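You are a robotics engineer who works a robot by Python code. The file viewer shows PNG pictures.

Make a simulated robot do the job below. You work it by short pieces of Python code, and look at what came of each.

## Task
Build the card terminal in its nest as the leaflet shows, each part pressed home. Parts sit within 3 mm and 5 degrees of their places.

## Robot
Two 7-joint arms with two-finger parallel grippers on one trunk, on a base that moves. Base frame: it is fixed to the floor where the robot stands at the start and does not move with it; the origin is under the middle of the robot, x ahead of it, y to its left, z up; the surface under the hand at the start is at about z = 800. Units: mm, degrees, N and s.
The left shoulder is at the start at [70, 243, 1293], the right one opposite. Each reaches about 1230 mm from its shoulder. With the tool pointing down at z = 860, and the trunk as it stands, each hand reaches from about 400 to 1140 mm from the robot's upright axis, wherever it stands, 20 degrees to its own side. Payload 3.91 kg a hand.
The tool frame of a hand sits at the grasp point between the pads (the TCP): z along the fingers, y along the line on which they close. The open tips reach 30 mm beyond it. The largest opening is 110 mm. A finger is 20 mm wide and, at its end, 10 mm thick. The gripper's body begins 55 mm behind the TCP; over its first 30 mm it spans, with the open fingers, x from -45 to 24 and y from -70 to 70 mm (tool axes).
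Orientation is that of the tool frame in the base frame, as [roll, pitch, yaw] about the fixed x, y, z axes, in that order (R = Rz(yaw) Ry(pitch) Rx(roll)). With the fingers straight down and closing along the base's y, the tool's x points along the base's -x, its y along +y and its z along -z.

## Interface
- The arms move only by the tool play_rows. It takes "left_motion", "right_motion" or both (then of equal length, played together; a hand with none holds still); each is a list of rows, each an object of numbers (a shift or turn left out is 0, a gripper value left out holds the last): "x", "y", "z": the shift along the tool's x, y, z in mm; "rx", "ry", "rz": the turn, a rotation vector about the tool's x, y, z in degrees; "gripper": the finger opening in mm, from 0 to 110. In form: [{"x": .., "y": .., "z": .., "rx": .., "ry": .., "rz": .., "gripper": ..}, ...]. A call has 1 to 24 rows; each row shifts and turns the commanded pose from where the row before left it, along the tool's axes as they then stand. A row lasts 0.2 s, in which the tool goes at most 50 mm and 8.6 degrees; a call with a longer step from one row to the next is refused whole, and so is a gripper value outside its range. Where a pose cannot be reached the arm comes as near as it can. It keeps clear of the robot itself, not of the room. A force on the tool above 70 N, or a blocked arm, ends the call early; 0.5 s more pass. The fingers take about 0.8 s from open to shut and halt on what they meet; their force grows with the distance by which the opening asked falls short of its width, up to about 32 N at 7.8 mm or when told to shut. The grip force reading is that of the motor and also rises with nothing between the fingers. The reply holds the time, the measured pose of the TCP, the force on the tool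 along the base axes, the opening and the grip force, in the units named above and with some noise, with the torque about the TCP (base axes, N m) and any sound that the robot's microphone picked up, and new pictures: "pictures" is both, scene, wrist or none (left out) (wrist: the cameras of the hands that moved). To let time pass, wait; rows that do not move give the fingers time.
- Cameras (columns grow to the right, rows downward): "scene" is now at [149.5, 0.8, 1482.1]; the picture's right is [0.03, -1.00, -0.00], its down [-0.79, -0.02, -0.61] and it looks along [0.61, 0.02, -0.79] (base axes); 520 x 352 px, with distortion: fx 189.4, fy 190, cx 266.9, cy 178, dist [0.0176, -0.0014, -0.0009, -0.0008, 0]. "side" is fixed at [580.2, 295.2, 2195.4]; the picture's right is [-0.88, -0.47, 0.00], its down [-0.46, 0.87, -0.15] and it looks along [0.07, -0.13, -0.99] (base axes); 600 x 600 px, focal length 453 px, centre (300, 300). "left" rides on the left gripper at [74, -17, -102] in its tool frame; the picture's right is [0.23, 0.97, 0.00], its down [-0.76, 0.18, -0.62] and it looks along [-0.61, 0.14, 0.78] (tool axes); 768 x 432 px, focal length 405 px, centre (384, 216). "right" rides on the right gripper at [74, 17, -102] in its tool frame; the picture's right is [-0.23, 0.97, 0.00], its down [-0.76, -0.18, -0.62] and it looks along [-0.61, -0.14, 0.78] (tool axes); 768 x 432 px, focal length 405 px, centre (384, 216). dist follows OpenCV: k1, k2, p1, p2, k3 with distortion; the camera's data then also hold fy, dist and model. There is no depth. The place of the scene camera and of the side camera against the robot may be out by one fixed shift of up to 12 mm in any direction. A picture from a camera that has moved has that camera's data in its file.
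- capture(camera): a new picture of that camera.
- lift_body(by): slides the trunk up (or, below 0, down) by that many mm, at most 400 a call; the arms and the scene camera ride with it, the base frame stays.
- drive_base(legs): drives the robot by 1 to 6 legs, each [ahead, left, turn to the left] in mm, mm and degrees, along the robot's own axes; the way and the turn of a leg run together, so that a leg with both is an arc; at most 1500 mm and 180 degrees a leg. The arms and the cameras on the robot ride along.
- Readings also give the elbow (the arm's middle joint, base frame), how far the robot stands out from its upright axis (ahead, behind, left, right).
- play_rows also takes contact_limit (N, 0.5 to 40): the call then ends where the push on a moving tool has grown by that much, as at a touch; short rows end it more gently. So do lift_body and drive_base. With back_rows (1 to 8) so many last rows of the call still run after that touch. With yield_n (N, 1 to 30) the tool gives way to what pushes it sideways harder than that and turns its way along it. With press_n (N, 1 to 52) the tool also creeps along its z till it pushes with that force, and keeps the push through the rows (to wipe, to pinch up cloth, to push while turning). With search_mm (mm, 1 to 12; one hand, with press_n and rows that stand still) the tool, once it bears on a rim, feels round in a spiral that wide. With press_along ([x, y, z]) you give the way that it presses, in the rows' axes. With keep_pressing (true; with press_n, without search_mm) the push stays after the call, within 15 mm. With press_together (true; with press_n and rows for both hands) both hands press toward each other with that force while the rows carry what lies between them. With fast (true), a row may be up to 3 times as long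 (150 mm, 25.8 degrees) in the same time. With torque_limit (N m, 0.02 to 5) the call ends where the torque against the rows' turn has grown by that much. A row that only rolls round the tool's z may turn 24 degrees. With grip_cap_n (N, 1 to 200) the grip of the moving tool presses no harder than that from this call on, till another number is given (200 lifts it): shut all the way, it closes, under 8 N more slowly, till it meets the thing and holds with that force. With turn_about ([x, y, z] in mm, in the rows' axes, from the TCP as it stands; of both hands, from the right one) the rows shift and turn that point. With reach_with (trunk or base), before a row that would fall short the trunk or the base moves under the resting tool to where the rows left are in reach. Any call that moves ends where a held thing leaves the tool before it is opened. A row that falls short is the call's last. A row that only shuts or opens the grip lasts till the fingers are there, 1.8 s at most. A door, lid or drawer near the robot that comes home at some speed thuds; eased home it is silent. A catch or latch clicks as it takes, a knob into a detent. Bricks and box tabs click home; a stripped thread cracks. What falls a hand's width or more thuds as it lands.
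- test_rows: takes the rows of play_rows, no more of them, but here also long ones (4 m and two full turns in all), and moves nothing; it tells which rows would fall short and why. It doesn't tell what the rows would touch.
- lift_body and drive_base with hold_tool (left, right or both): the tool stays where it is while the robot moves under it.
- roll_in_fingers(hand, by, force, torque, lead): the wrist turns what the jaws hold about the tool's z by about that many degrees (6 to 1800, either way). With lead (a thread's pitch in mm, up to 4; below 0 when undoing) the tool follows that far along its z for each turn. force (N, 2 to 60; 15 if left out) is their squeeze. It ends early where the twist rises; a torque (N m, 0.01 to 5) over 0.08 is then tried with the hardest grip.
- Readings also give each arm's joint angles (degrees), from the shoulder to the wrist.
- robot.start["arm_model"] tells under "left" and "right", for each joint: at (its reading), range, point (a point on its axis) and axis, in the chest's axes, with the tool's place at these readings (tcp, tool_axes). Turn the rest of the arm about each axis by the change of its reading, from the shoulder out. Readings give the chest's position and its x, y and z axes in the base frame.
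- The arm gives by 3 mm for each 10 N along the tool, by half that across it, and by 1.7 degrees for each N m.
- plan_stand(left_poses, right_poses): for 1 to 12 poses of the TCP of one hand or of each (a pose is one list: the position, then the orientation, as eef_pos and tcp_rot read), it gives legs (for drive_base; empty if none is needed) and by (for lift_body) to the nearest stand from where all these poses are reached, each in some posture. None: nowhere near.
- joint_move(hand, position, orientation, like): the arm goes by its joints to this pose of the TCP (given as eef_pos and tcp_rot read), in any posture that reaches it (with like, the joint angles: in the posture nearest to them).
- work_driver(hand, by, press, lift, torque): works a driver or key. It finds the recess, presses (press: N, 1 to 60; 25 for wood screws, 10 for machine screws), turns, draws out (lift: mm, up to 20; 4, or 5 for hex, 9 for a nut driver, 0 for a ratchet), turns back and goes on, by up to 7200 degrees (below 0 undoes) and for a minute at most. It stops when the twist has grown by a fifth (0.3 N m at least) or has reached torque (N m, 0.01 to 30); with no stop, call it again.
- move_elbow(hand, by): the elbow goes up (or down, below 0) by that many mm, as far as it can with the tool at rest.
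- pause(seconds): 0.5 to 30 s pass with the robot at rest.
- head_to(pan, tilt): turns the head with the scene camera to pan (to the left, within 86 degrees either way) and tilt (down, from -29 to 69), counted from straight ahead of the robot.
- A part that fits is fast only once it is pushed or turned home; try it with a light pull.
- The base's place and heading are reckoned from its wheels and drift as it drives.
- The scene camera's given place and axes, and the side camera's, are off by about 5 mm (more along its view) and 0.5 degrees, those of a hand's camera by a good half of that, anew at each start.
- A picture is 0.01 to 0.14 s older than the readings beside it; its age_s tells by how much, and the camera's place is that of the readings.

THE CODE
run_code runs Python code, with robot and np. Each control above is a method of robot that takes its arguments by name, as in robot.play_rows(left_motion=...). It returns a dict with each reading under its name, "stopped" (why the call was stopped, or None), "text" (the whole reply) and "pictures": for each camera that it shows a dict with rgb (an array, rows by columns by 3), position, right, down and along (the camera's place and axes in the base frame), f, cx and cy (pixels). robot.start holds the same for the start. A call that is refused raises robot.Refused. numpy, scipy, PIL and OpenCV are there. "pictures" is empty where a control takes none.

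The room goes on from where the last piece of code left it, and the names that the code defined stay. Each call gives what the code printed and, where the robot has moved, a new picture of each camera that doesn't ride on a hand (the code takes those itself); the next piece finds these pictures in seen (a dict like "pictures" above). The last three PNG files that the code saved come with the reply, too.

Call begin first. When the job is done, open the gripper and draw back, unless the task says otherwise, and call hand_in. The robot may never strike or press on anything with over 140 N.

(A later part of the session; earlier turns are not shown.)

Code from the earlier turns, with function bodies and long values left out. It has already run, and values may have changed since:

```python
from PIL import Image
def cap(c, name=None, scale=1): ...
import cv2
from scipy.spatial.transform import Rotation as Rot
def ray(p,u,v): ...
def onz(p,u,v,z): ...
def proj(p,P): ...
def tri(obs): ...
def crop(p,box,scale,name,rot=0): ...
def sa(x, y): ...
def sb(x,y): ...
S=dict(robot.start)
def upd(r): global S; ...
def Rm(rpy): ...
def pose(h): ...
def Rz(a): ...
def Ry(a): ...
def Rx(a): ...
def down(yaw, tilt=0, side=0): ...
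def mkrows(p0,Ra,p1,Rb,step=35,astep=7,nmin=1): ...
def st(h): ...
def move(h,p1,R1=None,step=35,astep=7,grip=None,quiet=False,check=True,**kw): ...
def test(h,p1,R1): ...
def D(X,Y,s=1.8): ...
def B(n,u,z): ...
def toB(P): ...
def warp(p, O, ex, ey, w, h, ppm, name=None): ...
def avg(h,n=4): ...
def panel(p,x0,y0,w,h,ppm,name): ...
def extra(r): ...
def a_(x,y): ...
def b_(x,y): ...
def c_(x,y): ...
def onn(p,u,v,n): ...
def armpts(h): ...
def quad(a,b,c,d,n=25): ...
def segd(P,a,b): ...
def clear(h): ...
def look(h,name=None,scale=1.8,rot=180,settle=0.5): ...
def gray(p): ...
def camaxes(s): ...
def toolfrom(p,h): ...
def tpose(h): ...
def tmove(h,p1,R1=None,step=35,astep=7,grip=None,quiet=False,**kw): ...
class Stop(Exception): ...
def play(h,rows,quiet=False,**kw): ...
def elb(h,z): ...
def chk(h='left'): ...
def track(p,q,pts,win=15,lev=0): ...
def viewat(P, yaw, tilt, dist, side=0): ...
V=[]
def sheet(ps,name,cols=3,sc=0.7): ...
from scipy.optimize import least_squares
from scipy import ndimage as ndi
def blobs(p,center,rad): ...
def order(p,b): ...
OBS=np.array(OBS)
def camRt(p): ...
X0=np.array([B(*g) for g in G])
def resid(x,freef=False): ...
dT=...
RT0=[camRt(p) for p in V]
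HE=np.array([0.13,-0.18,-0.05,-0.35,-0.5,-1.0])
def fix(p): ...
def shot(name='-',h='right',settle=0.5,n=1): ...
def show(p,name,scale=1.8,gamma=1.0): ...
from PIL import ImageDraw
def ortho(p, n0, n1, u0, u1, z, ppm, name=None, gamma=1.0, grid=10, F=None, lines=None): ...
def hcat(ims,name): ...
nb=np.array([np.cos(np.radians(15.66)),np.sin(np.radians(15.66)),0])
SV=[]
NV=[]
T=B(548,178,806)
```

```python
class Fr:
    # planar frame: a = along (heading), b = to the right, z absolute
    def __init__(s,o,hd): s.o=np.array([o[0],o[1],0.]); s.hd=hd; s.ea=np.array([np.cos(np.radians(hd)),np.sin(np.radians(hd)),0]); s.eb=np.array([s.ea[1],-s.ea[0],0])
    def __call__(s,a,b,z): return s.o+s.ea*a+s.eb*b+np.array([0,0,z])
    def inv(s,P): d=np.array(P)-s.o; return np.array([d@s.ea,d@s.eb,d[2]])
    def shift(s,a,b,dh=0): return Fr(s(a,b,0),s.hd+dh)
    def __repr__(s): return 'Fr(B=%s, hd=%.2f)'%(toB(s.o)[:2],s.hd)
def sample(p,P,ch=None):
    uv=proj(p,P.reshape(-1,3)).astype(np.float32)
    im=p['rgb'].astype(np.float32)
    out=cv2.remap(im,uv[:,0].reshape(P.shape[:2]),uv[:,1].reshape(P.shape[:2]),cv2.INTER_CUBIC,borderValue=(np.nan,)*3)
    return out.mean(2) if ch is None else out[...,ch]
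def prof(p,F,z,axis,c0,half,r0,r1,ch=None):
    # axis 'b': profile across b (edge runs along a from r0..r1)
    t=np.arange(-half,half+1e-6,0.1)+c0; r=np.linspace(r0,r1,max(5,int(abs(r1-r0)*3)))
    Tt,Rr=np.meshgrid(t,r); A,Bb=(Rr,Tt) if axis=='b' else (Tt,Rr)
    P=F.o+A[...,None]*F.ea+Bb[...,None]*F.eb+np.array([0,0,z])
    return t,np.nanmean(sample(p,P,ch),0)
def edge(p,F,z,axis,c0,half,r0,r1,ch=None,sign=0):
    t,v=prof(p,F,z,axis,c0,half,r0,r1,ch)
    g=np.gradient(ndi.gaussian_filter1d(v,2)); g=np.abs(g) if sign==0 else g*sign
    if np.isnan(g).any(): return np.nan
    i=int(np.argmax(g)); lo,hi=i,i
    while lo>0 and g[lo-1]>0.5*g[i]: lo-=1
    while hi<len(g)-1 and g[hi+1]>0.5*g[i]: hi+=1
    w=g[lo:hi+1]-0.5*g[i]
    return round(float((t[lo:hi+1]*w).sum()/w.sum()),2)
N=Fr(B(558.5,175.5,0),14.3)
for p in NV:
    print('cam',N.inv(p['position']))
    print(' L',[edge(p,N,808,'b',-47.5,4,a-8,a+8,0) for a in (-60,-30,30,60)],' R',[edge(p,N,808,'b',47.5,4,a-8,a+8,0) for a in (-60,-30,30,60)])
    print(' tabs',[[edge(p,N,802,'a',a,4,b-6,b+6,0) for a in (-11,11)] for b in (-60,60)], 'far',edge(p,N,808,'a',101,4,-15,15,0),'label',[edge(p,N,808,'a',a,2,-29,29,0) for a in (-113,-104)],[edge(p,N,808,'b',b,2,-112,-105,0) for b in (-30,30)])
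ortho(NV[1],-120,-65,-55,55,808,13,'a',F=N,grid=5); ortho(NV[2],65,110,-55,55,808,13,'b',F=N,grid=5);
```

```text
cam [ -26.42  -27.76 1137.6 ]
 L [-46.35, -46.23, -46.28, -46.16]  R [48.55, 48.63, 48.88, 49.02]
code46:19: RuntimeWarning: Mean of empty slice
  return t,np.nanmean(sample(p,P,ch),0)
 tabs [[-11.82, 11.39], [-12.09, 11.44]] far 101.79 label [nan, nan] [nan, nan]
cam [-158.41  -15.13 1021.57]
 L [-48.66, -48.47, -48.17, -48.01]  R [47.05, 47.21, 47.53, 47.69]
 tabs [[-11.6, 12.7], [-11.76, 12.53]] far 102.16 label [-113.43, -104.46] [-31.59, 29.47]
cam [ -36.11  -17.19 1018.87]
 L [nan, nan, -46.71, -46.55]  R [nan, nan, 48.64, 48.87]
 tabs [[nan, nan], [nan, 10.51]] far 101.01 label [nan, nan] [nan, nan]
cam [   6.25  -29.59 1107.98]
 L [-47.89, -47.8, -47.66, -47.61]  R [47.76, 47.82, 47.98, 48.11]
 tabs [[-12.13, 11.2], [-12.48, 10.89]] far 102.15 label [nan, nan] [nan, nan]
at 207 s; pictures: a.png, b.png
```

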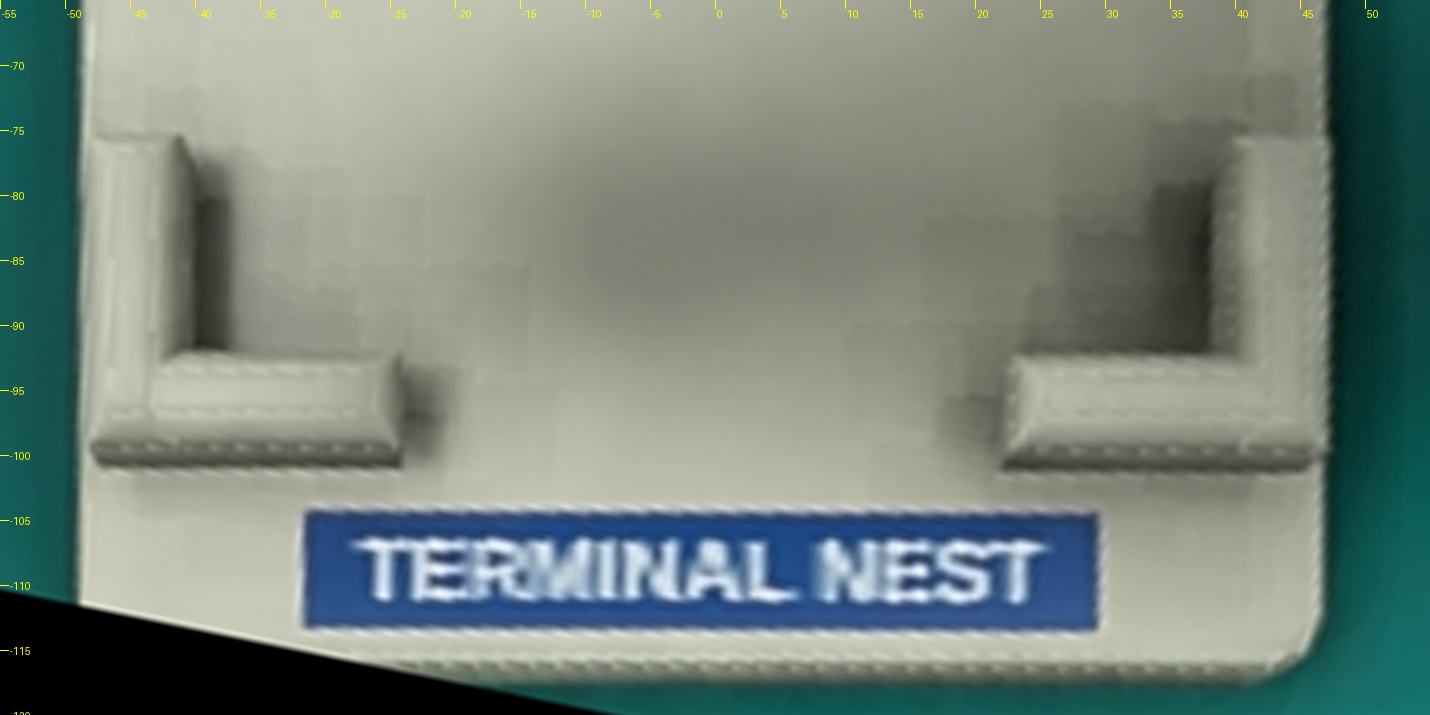

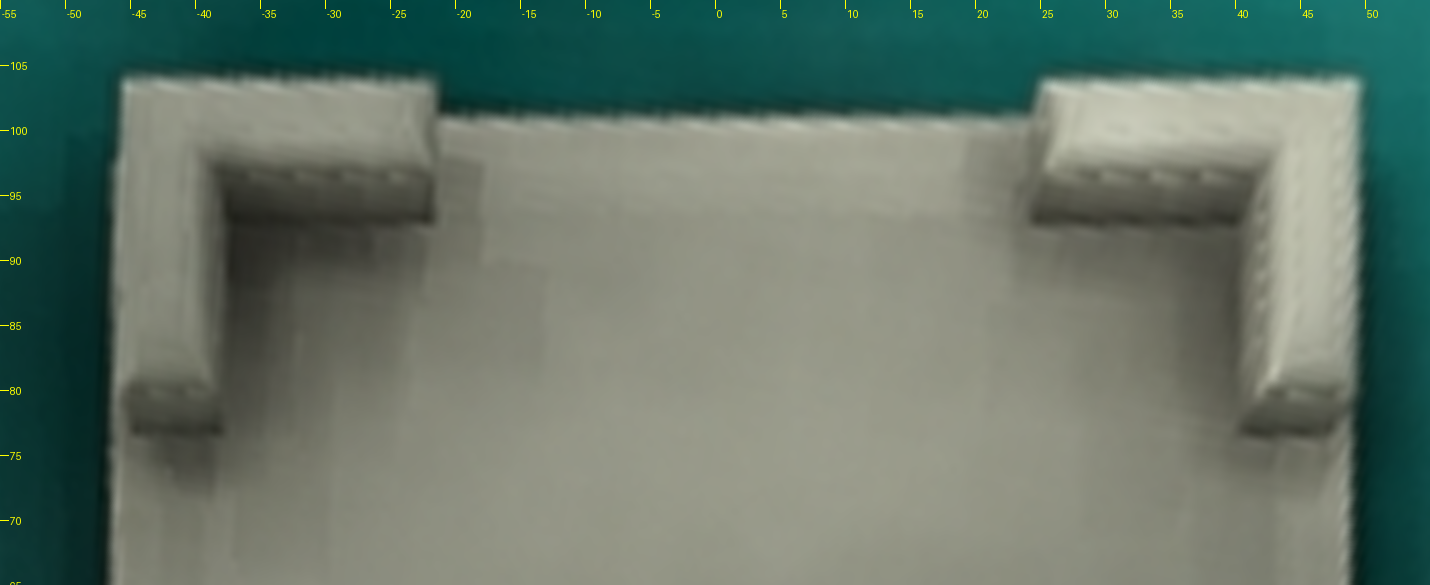

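```python
def centroid(p,F,a,b,z,ra,rb,ch=0,dark=False):
    for it in range(3):
        A,Bb=np.meshgrid(np.arange(-ra,ra+.01,.1)+a,np.arange(-rb,rb+.01,.1)+b)
        v=sample(p,F.o+A[...,None]*F.ea+Bb[...,None]*F.eb+np.array([0,0,z]),ch)
        if np.isnan(v).any(): return np.array([np.nan,np.nan])
        if dark: v=-v
        lo,hi=np.percentile(v,15),np.percentile(v,88)
        w=np.clip((v-lo)/(hi-lo)*2-0.5,0,1)
        a,b=(A*w).sum()/w.sum(),(Bb*w).sum()/w.sum()
    return np.array([a,b])
# shell frame as it lies (a points to its paper end, i.e. toward the robot)
Sh=Fr(B(582.5,452.3,0),13.2+180)
SVr=[]
for p in SV:
    c=np.array([centroid(p,Sh,-26.5,b,802.5,5,4.8) for b in (-10,0,10)])
    d=c.mean(0)-[-26.5,0]
    q=dict(p); q['position']=p['position']-Sh.ea*d[0]-Sh.eb*d[1]; SVr.append(q)
    print(c.round(2).tolist(), Sh.inv(q['position']))
for z in (812,814,816):
    print(z)
    for q in SVr:
        print('  L',[edge(q,Sh,z,'b',-38.7,3.5,a-6,a+6,0) for a in (-70,-40,20,70)],'R',[edge(q,Sh,z,'b',38.7,3.5,a-6,a+6,0) for a in (-70,-40,20,70)],'ends',[edge(q,Sh,z,'a',a,4,-20,20,0) for a in (-93,93)])
hcat([ortho(p,-100,100,-45,45,814,4.4,gamma=0.6,F=Sh) for p in SVr],'a')
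```

```text
[[-25.74, -10.27], [-25.75, -0.1], [-25.88, 10.17]] [  17.3   -34.59 1063.53]
[[-25.5, -11.56], [-25.66, -1.22], [-25.79, 8.9]] [ -52.52  -10.32 1047.65]
[[-26.49, -11.69], [-26.62, -1.48], [-26.71, 8.54]] [ -16.24   37.72 1061.94]
[[-27.26, -11.11], [-27.34, -0.96], [-27.4, 9.23]] [  58.59   15.7  1045.05]
812
  L [-39.49, -39.16, -38.51, -37.94] R [35.76, 36.06, 36.58, 37.0] ends [-90.12, 92.88]
  L [nan, -36.01, -38.66, -38.16] R [nan, 35.61, 36.15, 36.61] ends [nan, 93.05]
  L [-36.31, -39.26, -38.92, -35.57] R [38.35, 38.51, 39.09, 39.4] ends [-89.41, 92.62]
  L [-36.22, -39.22, -38.63, nan] R [38.51, 35.58, 36.05, nan] ends [-89.73, nan]
814
  L [-39.47, -39.13, -38.47, -37.91] R [35.47, 35.6, 36.01, 36.44] ends [-89.39, 92.28]
  L [nan, -35.79, -38.41, -37.91] R [nan, 38.4, 35.76, 36.22] ends [nan, 91.82]
  L [-35.72, -38.65, -38.31, -37.96] R [38.34, 38.5, 39.09, 39.39] ends [-92.06, 91.75]
  L [-35.8, -38.75, -38.17, nan] R [38.3, 38.6, 35.87, nan] ends [-92.04, nan]
816
  L [-39.44, -39.09, -38.44, -37.88] R [37.92, 38.2, 35.57, 35.89] ends [-91.78, 91.67]
  L [nan, -35.61, -38.16, -37.66] R [nan, 37.99, 35.53, 35.84] ends [nan, 90.58]
  L [-38.36, -38.03, -37.7, -37.35] R [38.33, 38.49, 39.08, 39.38] ends [-91.44, 90.89]
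  L [-38.57, -38.29, -37.71, nan] R [38.09, 38.39, 35.7, nan] ends [-90.73, nan]
at 207 s; pictures: a.png
```

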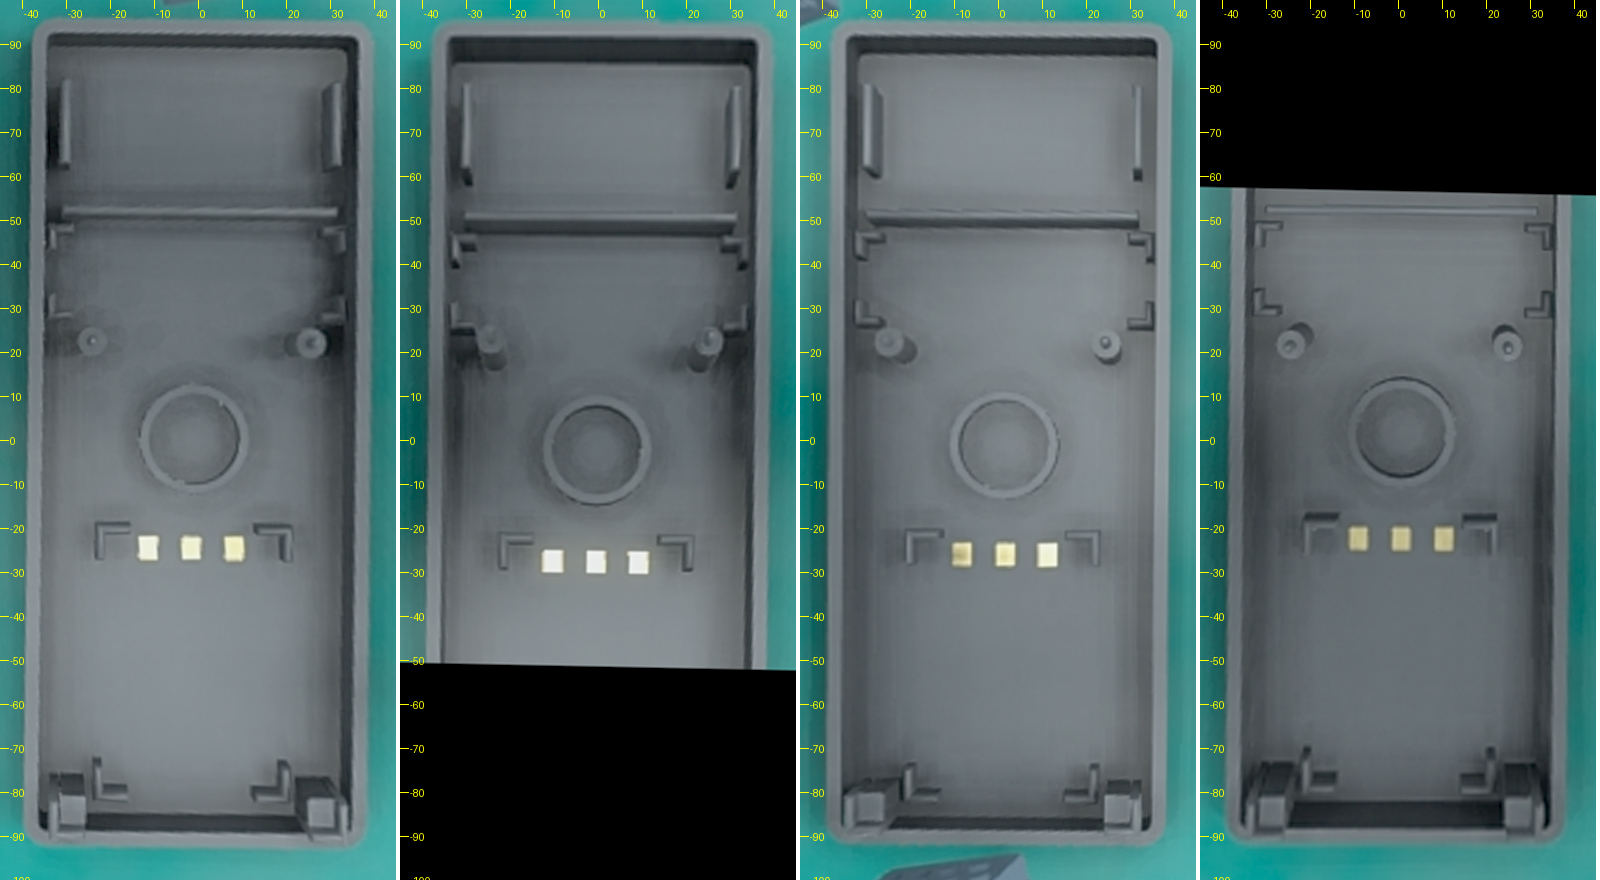

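```python
def boxpts(x0,x1,y0,y1,z0,z1): return np.array([[x,y,z] for x in(x0,x1) for y in(y0,y1) for z in(z0,z1)],float)
def toolpts(p,P): return p['tp']+np.asarray(P,float)@p['tR'].T
def occl(p,extra_boxes=()):
    m=np.zeros((432,768),np.uint8); w=p['w']/2
    body=np.array([D(-200,380),D(70,345),D(1240,167),D(1350,20),D(1350,-50),D(-200,-50)])
    cv2.fillPoly(m,[body.round().astype(np.int32)],1)
    hs=[]
    for s in(1,-1):
        hs.append(np.r_[boxpts(-11,11,s*(w-1),s*(w+11),5,31),boxpts(-12,12,s*(w-1),s*(w+20),-55,10)])
    for P in hs+list(extra_boxes):
        uv=proj(p,toolpts(p,P)); cv2.fillConvexPoly(m,cv2.convexHull(uv.round().astype(np.int32)),1)
    return cv2.dilate(m,np.ones((5,5),np.uint8))
def xform(F,x,c):
    Rr=Rot.from_rotvec(np.radians(x[3:])).as_matrix(); return lambda P:(P-c)@Rr.T+c+x[:3]
def pieces(F,segs,L=7):
    out=[]
    for s in segs:
        A,Bq=F(*s[0]),F(*s[1]); n=max(1,int(round(np.linalg.norm(Bq-A)/L)))
        for i in range(n): out.append((A+(Bq-A)*i/n,A+(Bq-A)*(i+1)/n,s[2] if len(s)>2 else 0))
    return out
def fitedges(p,F,segs,boxes=(),search=(7,3,2),sig=(1.5,1.5,1.0,.08,.08,.15),c=None,name=None,minc=0.1,ch=0,zoom=None,mask=True,gamma=0.7):
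    # polarity +1: brighter on the left of the direction A->B seen from above
    g=np.log(p['rgb'][...,ch].astype(np.float32)+25) if ch is not None else np.log(p['rgb'].astype(np.float32).mean(2)+25)
    m=occl(p,boxes) if mask else np.zeros((432,768),np.uint8)
    pcs=pieces(F,segs); c=np.array(p['position']) if c is None else c
    x=np.zeros(6); sig=np.array(sig)
    for sr in search:
        T=xform(F,x,c); M=[]
        for A,Bq,pol in pcs:
            a,b=proj(p,T(np.array([A,Bq]))); d=b-a; l=np.linalg.norm(d)
            if l<2: continue
            d/=l; nn=np.array([d[1],-d[0]])
            ts=np.arange(-sr-1.5,sr+1.51,0.25); ss=np.linspace(0,1,max(4,int(l)))
            uv=(a+ss[:,None]*(b-a))[:,None]+ts[None,:,None]*nn
            if uv[...,0].min()<1 or uv[...,1].min()<1 or uv[...,0].max()>766 or uv[...,1].max()>430: continue
            if m[uv[...,1].astype(int),uv[...,0].astype(int)].any(): continue
            v=cv2.remap(g,uv[...,0].astype(np.float32),uv[...,1].astype(np.float32),cv2.INTER_CUBIC).mean(0)
            gr=np.gradient(ndi.gaussian_filter1d(v,1.5))*4; gr=np.abs(gr) if pol==0 else gr*pol
            i=6+int(np.argmax(gr[6:-6]))
            if gr[i]<minc or gr[i]<gr[i-1] or gr[i]<gr[i+1]: continue
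            lo=hi=i
            while lo>0 and gr[lo-1]>.5*gr[i]: lo-=1
            while hi<len(gr)-1 and gr[hi+1]>.5*gr[i]: hi+=1
            w=gr[lo:hi+1]-.5*gr[i]; t=(ts[lo:hi+1]*w).sum()/w.sum()
            M.append(((A+Bq)/2,(a+b)/2+t*nn,nn))
        if len(M)<3: print('too few edges'); return None
        P=np.array([q[0] for q in M]);U=np.array([q[1] for q in M]);Nn=np.array([q[2] for q in M])
        def f(x):
            r=((proj(p,xform(F,x,c)(P))-U)*Nn).sum(1)/0.5
            return np.r_[np.sign(r)*np.sqrt(2*np.log1p(r*r/2)),x/sig]
        sol=least_squares(f,x); x=sol.x
    r=((proj(p,xform(F,x,c)(P))-U)*Nn).sum(1); sd=np.sqrt(np.diag(np.linalg.inv(sol.jac.T@sol.jac)))
    res=dict(x=x,c=c,n=len(M),rms=float(np.sqrt(np.median(r*r))*1.48),sd=sd,T=xform(F,x,c),U=U,r=r)
    if name: overlay(p,[res['T'](np.array([F(*s[0]),F(*s[1])])) for s in segs],name,zoom,U,gamma)
    return res
def overlay(p,lines,name,zoom=None,pts=None,gamma=0.7,lines2=()):
    box=zoom or (0,0,768,432); s=min(1500/(box[2]-box[0]),1100/(box[3]-box[1]))
    im=(255*(p['rgb']/255.)**gamma).astype(np.uint8)
    I=Image.fromarray(im).crop(box); I=I.resize((int(I.width*s),int(I.height*s)),Image.BICUBIC); d=ImageDraw.Draw(I)
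    f=lambda uv:[((u+.5-box[0])*s,(v+.5-box[1])*s) for u,v in uv]
    for L in lines: d.line(f(proj(p,np.array(L))),fill=(255,0,0))
    for L in lines2: d.line(f(proj(p,np.array(L))),fill=(0,255,255))
    if pts is not None:
        for u,v in f(pts): d.ellipse([u-1.5,v-1.5,u+1.5,v+1.5],fill=(255,255,0))
    I.rotate(180).save(name+'.png')
def corrected(p,res):
    # move the camera (and tool) so that the fitted model sits at its nominal place
    x,c=res['x'],res['c']; Rr=Rot.from_rotvec(np.radians(x[3:])).as_matrix(); q=dict(p)
    inv=lambda P:(P-c-x[:3])@Rr+c
    q['position']=inv(p['position']); q['tp']=inv(p['tp']); q['tR']=Rr.T@p['tR']
    for k in('right','down','along'): q[k]=Rr.T@p[k]
    q['off']=q['tp']-p['tp']; return q
def rect(a0,a1,b0,b1,z,pol):
    # pol=+1: bright inside
    return [((a0,b1,z),(a1,b1,z),pol),((a1,b1,z),(a1,b0,z),pol),((a1,b0,z),(a0,b0,z),pol),((a0,b0,z),(a0,b1,z),pol)]
N=Fr(B(558.5,175.7,0),14.13)
NEST=[((-72,47.8,807),(-14,47.8,807),1),((14,47.8,807),(72,47.8,807),1),((72,-47.8,807),(14,-47.8,807),1),((-14,-47.8,807),(-72,-47.8,807),1),((101.8,20,807),(101.8,-20,807),1)]
NEST+=[((11.6,69,802),(11.6,52,802),1),((11.6,-52,802),(11.6,-69,802),1),((-11.6,52,800.5),(-11.6,69,800.5),1),((-11.6,-69,800.5),(-11.6,-52,800.5),1)]
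NEST+=rect(-113.7,-104.7,-30.5,30.5,808,-1)
NVr=[]
for i,p in enumerate(NV):
    r=fitedges(p,N,NEST,name='ab'[i-1] if i in(1,2) else None); q=corrected(p,r); NVr.append(q)
    print(r['n'],round(r['rms'],2),r['x'],r['sd'],'off',toB(q['off']),'rp-tp',toB(p['rp']-p['tp']))
p=NV[1]; w=p['w']/2
overlay(p,[toolpts(p,[[10,s*w,-30],[10,s*w,30],[-10,s*w,30],[-10,s*w,-30]]) for s in(1,-1)],'c')
```

```text
46 0.27 [-0.06 -1.02  0.88 -0.01 -0.04  0.03] [0.47 0.46 0.41 0.08 0.07 0.07] off [ 0.24 -0.99 -0.91] rp-tp [-1.92 -2.14 -1.91]
59 0.29 [-0.53  0.96  1.69 -0.02 -0.04 -0.08] [0.26 0.33 0.3  0.07 0.07 0.05] off [ 0.22  0.91 -1.74] rp-tp [-0.21  0.17 -2.07]
24 0.09 [-0.61 -0.71  1.18 -0.01 -0.01 -0.1 ] [0.35 0.36 0.29 0.08 0.08 0.11] off [ 0.78 -0.67 -1.2 ] rp-tp [-2.04 -0.18  0.01]
45 0.13 [-0.56  0.13  2.51  0.01 -0.02  0.01] [0.43 0.42 0.35 0.08 0.08 0.06] off [ 0.44  0.28 -2.52] rp-tp [-1.95  0.27 -1.58]
at 207 s; pictures: a.png, b.png, c.png
```

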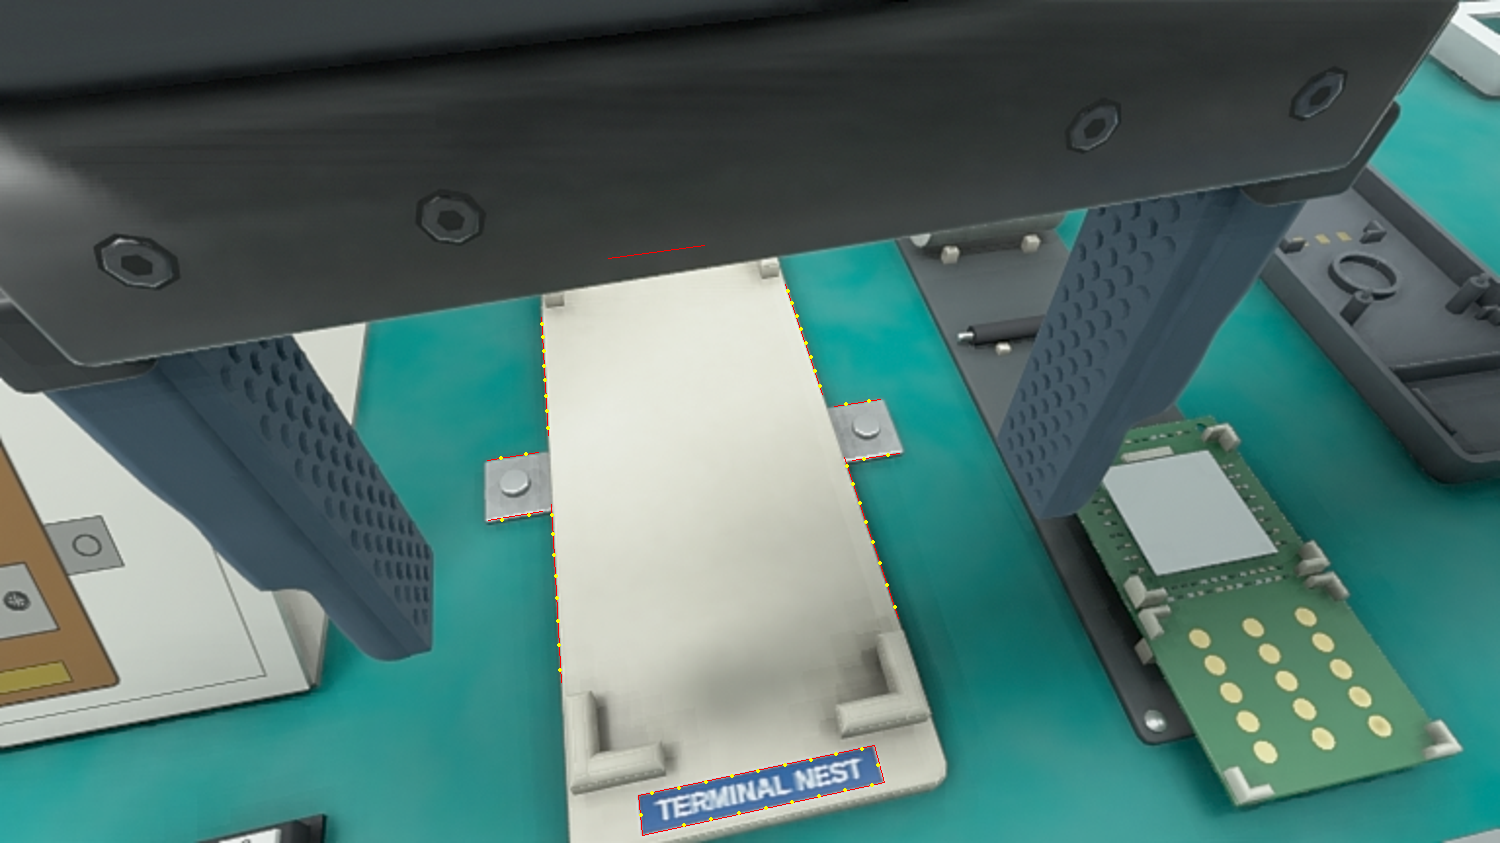

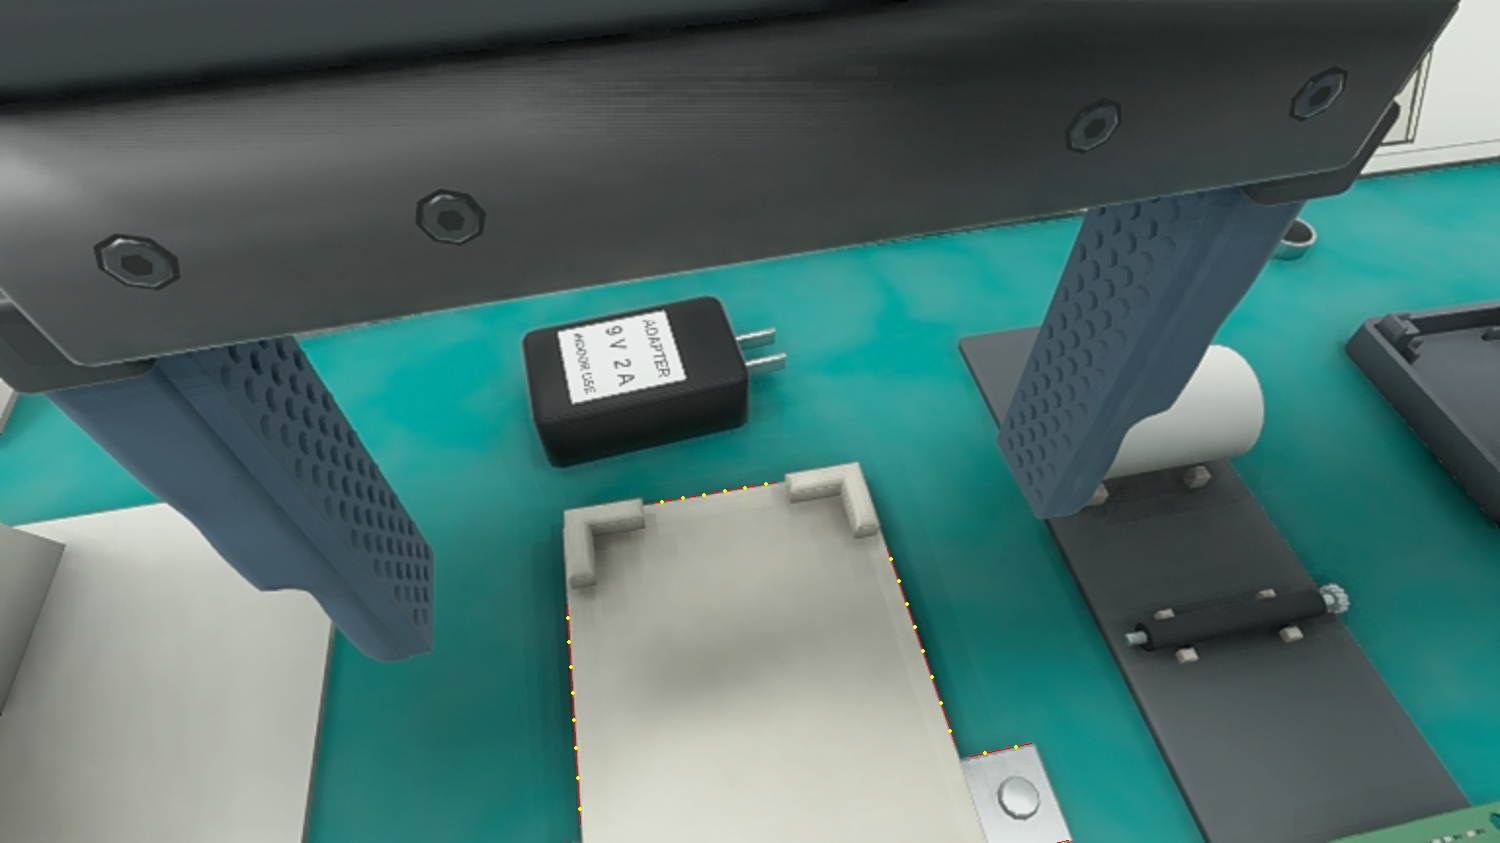

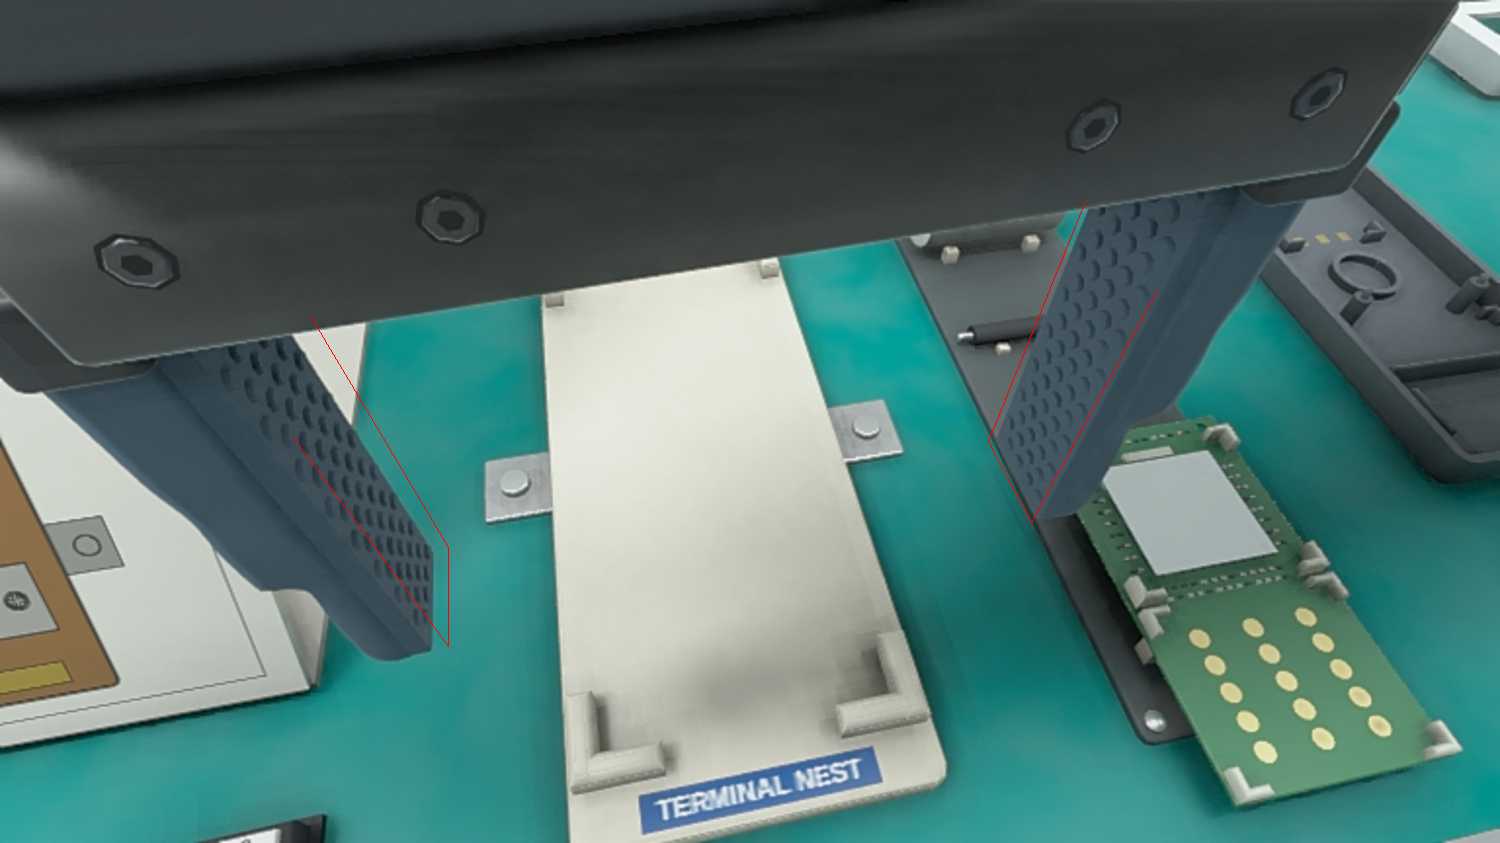

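```python
import inspect
_src_fix=True
def fitedges(p,F,segs,boxes=(),search=(7,3,2),sig=(1.5,1.5,1.0,.08,.08,.15),c=None,name=None,minc=0.07,ch=0,zoom=None,mask=True,gamma=0.7,L=7):
    g=p['rgb'][...,ch].astype(np.float32) if ch is not None else p['rgb'].astype(np.float32).mean(2)
    m=occl(p,boxes) if mask else np.zeros((432,768),np.uint8)
    pcs=pieces(F,segs,L); c=np.array(p['position']) if c is None else c
    x=np.zeros(6); sig=np.array(sig)
    for sr in search:
        T=xform(F,x,c); M=[]
        for A,Bq,pol in pcs:
            AB=T(np.array([A,Bq]))
            if ((AB-p['position'])@p['along']).min()<20: continue
            a,b=proj(p,AB); d=b-a; l=np.linalg.norm(d)
            if l<2: continue
            d/=l; nn=np.array([d[1],-d[0]])
            ts=np.arange(-sr-1.5,sr+1.51,0.25); ss=np.linspace(0,1,max(4,int(l)))
            uv=(a+ss[:,None]*(b-a))[:,None]+ts[None,:,None]*nn
            if uv[...,0].min()<1 or uv[...,1].min()<1 or uv[...,0].max()>766 or uv[...,1].max()>430: continue
            if m[uv[...,1].astype(int),uv[...,0].astype(int)].any(): continue
            v=cv2.remap(g,uv[...,0].astype(np.float32),uv[...,1].astype(np.float32),cv2.INTER_CUBIC).mean(0)
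            gr=np.gradient(ndi.gaussian_filter1d(v,1.5))*4/(v.mean()+25); gr=np.abs(gr) if pol==0 else gr*pol
            i=6+int(np.argmax(gr[6:-6]))
            if gr[i]<minc or gr[i]<gr[i-1] or gr[i]<gr[i+1]: continue
            lo=hi=i
            while lo>0 and gr[lo-1]>.5*gr[i]: lo-=1
            while hi<len(gr)-1 and gr[hi+1]>.5*gr[i]: hi+=1
            w=gr[lo:hi+1]-.5*gr[i]; t=(ts[lo:hi+1]*w).sum()/w.sum()
            M.append(((A+Bq)/2,(a+b)/2+t*nn,nn))
        if len(M)<3: print('too few edges'); return None
        P=np.array([q[0] for q in M]);U=np.array([q[1] for q in M]);Nn=np.array([q[2] for q in M])
        def f(x,s):
            r=((proj(p,xform(F,x,c)(P))-U)*Nn).sum(1)/s
            return np.r_[np.sign(r)*np.sqrt(2*np.log1p(r*r/2))*s/0.5,x/sig]
        for s in ((sr/3,0.5) if sr>2 else (0.5,)): sol=least_squares(f,x,args=(max(s,0.5),)); x=sol.x
    r=((proj(p,xform(F,x,c)(P))-U)*Nn).sum(1); sd=np.sqrt(np.diag(np.linalg.inv(sol.jac.T@sol.jac)))
    res=dict(x=x,c=c,n=len(M),rms=float(np.sqrt(np.median(r*r))*1.48),sd=sd,T=xform(F,x,c),U=U,r=r)
    if name: overlay(p,[res['T'](np.array([F(*s[0]),F(*s[1])])) for s in segs],name,zoom,U,gamma)
    return res
def rep(r): print('n',r['n'],'rms %.2f'%r['rms'],'x',r['x'],'sd',r['sd'])
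def moved(F,r,z=805):
    o=r['T'](F(0,0,z)); return Fr(o,F.hd+r['x'][5])
for p in NV: rep(fitedges(p,N,NEST))
def SHELL(z0,pads=True):
    s=[((-88,38.75,z0+12),(88,38.75,z0+12),0),((88,-38.75,z0+12),(-88,-38.75,z0+12),0),((-70,36.25,z0+12.5),(55,36.25,z0+12.5),-1),((55,-36.25,z0+12.5),(-70,-36.25,z0+12.5),-1),((91.3,30,z0+12.5),(91.3,-30,z0+12.5),-1)]
    if pads:
        for b in(-10.2,0,10.2): s+=rect(-30.7,-25.1,b-2.2,b+2.2,z0+2.5,1)
    return s
Sh=Fr(Sh(1.4,0,0),192.6)
move('right',B(560,330,960),down(0,0),quiet=True)
move('right',Sh(0,0,930),down(Sh.hd-360+90,0),quiet=True,astep=8)
tmove('right',Sh(0,0,880),down(Sh.hd,0),astep=8,grip=100)
p=shot(n=2); r=fitedges(p,Sh,SHELL(800),c=Sh(0,0,805),sig=(2,2,1,.1,.1,1),name='a'); rep(r); print(moved(Sh,r),Sh,S['right_joint angles'])
```

```text
n 46 rms 0.28 x [ 0.05 -1.14 -0.21 -0.   -0.04  0.04] sd [0.47 0.46 0.41 0.08 0.07 0.07]
n 59 rms 0.10 x [-0.37  1.01  1.1  -0.02 -0.04 -0.09] sd [0.25 0.33 0.29 0.07 0.07 0.05]
n 24 rms 0.10 x [-0.57 -0.71  0.61  0.01 -0.02 -0.15] sd [0.36 0.36 0.29 0.08 0.08 0.11]
n 45 rms 0.15 x [-0.58  0.    1.55  0.01 -0.02  0.02] sd [0.43 0.42 0.36 0.08 0.08 0.06]
right t 213.6 pos [680.3, -277.5, 877.2] rot [-179.8, -0.1, 12.4] F [-0.1, 0.5, -0.8] M [0.02, 0.0, -0.05] w 100.2 gf 0.1 stop None
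   true [ 680.74 -278.69  878.23] B [580.24 452.09 878.23] err [-0.87 -0.09 -1.77] rot err [ 0.05  0.02 -0.06]
n 86 rms 0.77 x [ 1.23 -1.63  2.07  0.04 -0.05  0.02] sd [0.12 0.05 0.18 0.1  0.08 0.07]
Fr(B=[581.85 454.14], hd=192.62) Fr(B=[581.1  452.24], hd=192.60) [58.4, 55.6, -78.6, 118.1, -112.8, 84.6, 64.0]
at 214 s; pictures: scene, side, a.png
```

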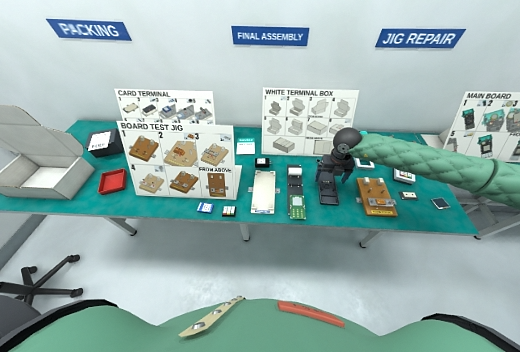

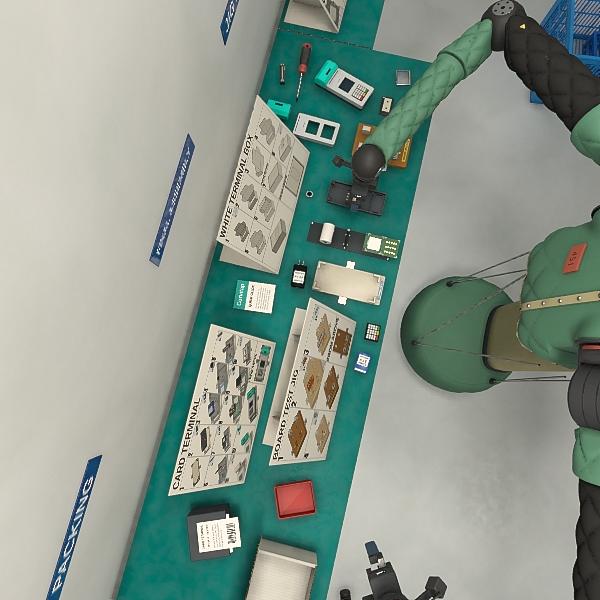

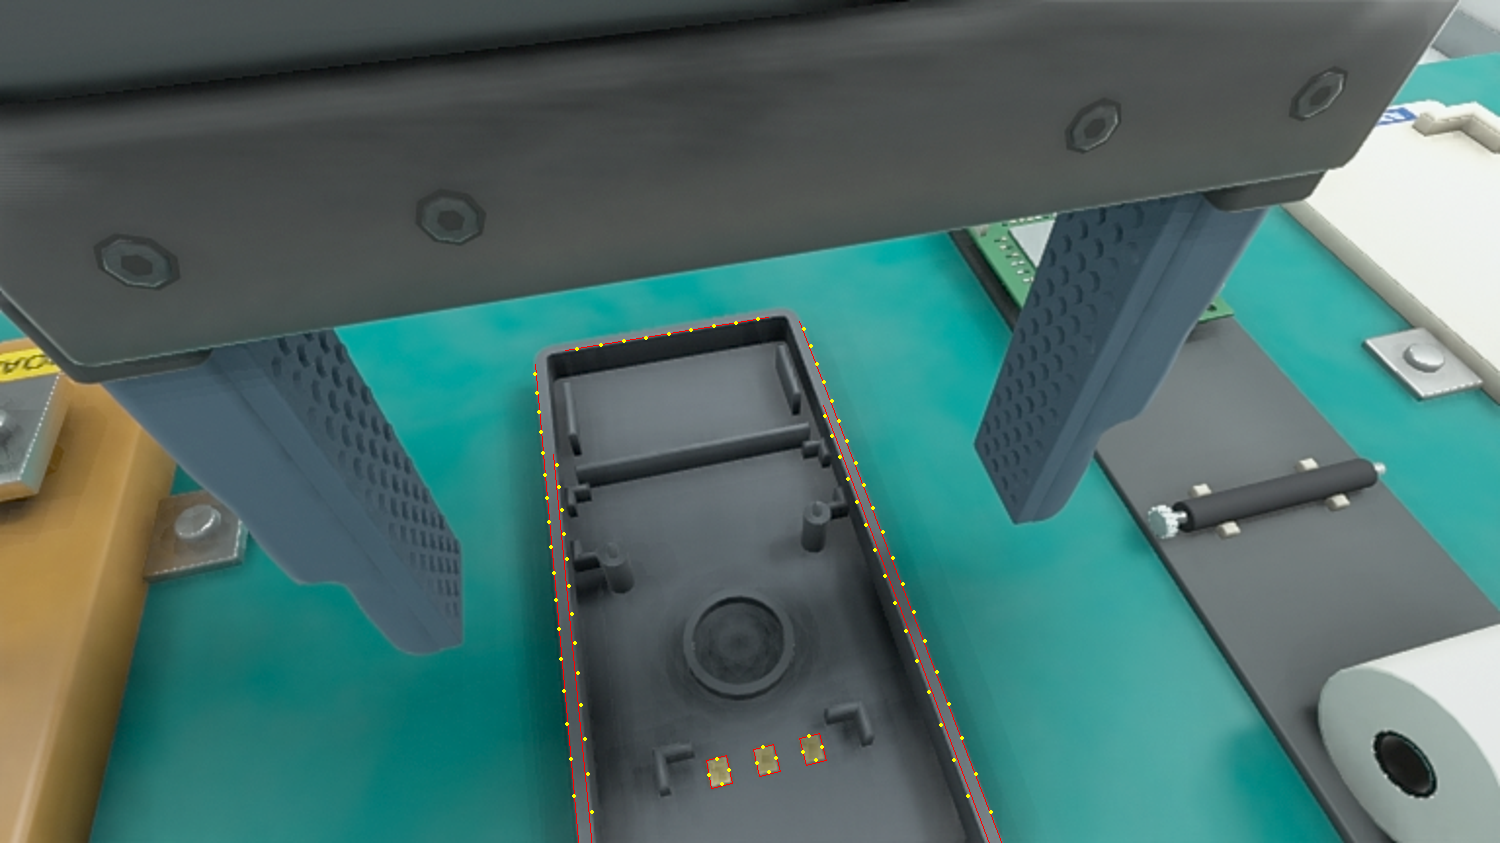

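```python
SV.append(p)
def go(h,p1,R1=None,tol=0.5,n=3,step=15,**kw):
    # move, then trim by the camera's given pose
    if R1 is None: R1=tpose(h)[1]
    for i in range(n):
        r=tmove(h,p1,R1,step=step,quiet=True,**kw)
        if r['stopped']: break
        p,R=tpose(h)
        if np.linalg.norm(p-p1)<tol and np.degrees(np.linalg.norm(Rot.from_matrix(R@R1.T).as_rotvec()))<0.25: break
    p,R=tpose(h); print('go: err',toB(p-p1),'rot',np.degrees(Rot.from_matrix(R@R1.T).as_rotvec()),'tries',i+1,'F',S[h+'_ft_force'])
    return r
Sh=Fr(B(581.3,453.5,0),192.6)
go('right',Sh(0,0,848),down(Sh.hd),n=2)
SV.append(shot(n=2))
go('right',Sh(0,0,833),down(Sh.hd),step=6,contact_limit=5)
SV.append(shot('a',n=2))
play('right',[dict(gripper=0)],grip_cap_n=22)
G0=shot('b',n=3); print(toB(G0['tp']),toB(G0['rp']))
```

```text
go: err [ 0.17  0.24 -0.32] rot [0.01 0.06 0.01] tries 1 F [-0.7, 0.4, 0.3]
go: err [-0.64 -1.32  1.41] rot [ 0.07  0.   -0.05] tries 3 F [-0.1, 0.2, 0.2]
right t 219.5 pos [681.0, -279.3, 834.0] rot [180.0, -0.3, 12.6] F [1.0, 0.4, 0.8] M [0.06, 0.09, -0.07] w 75.0 gf 21.8 stop None
[580.48 453.72 834.18] [580.11 452.8  834.  ]
at 220 s; pictures: scene, side, a.png, b.png
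```

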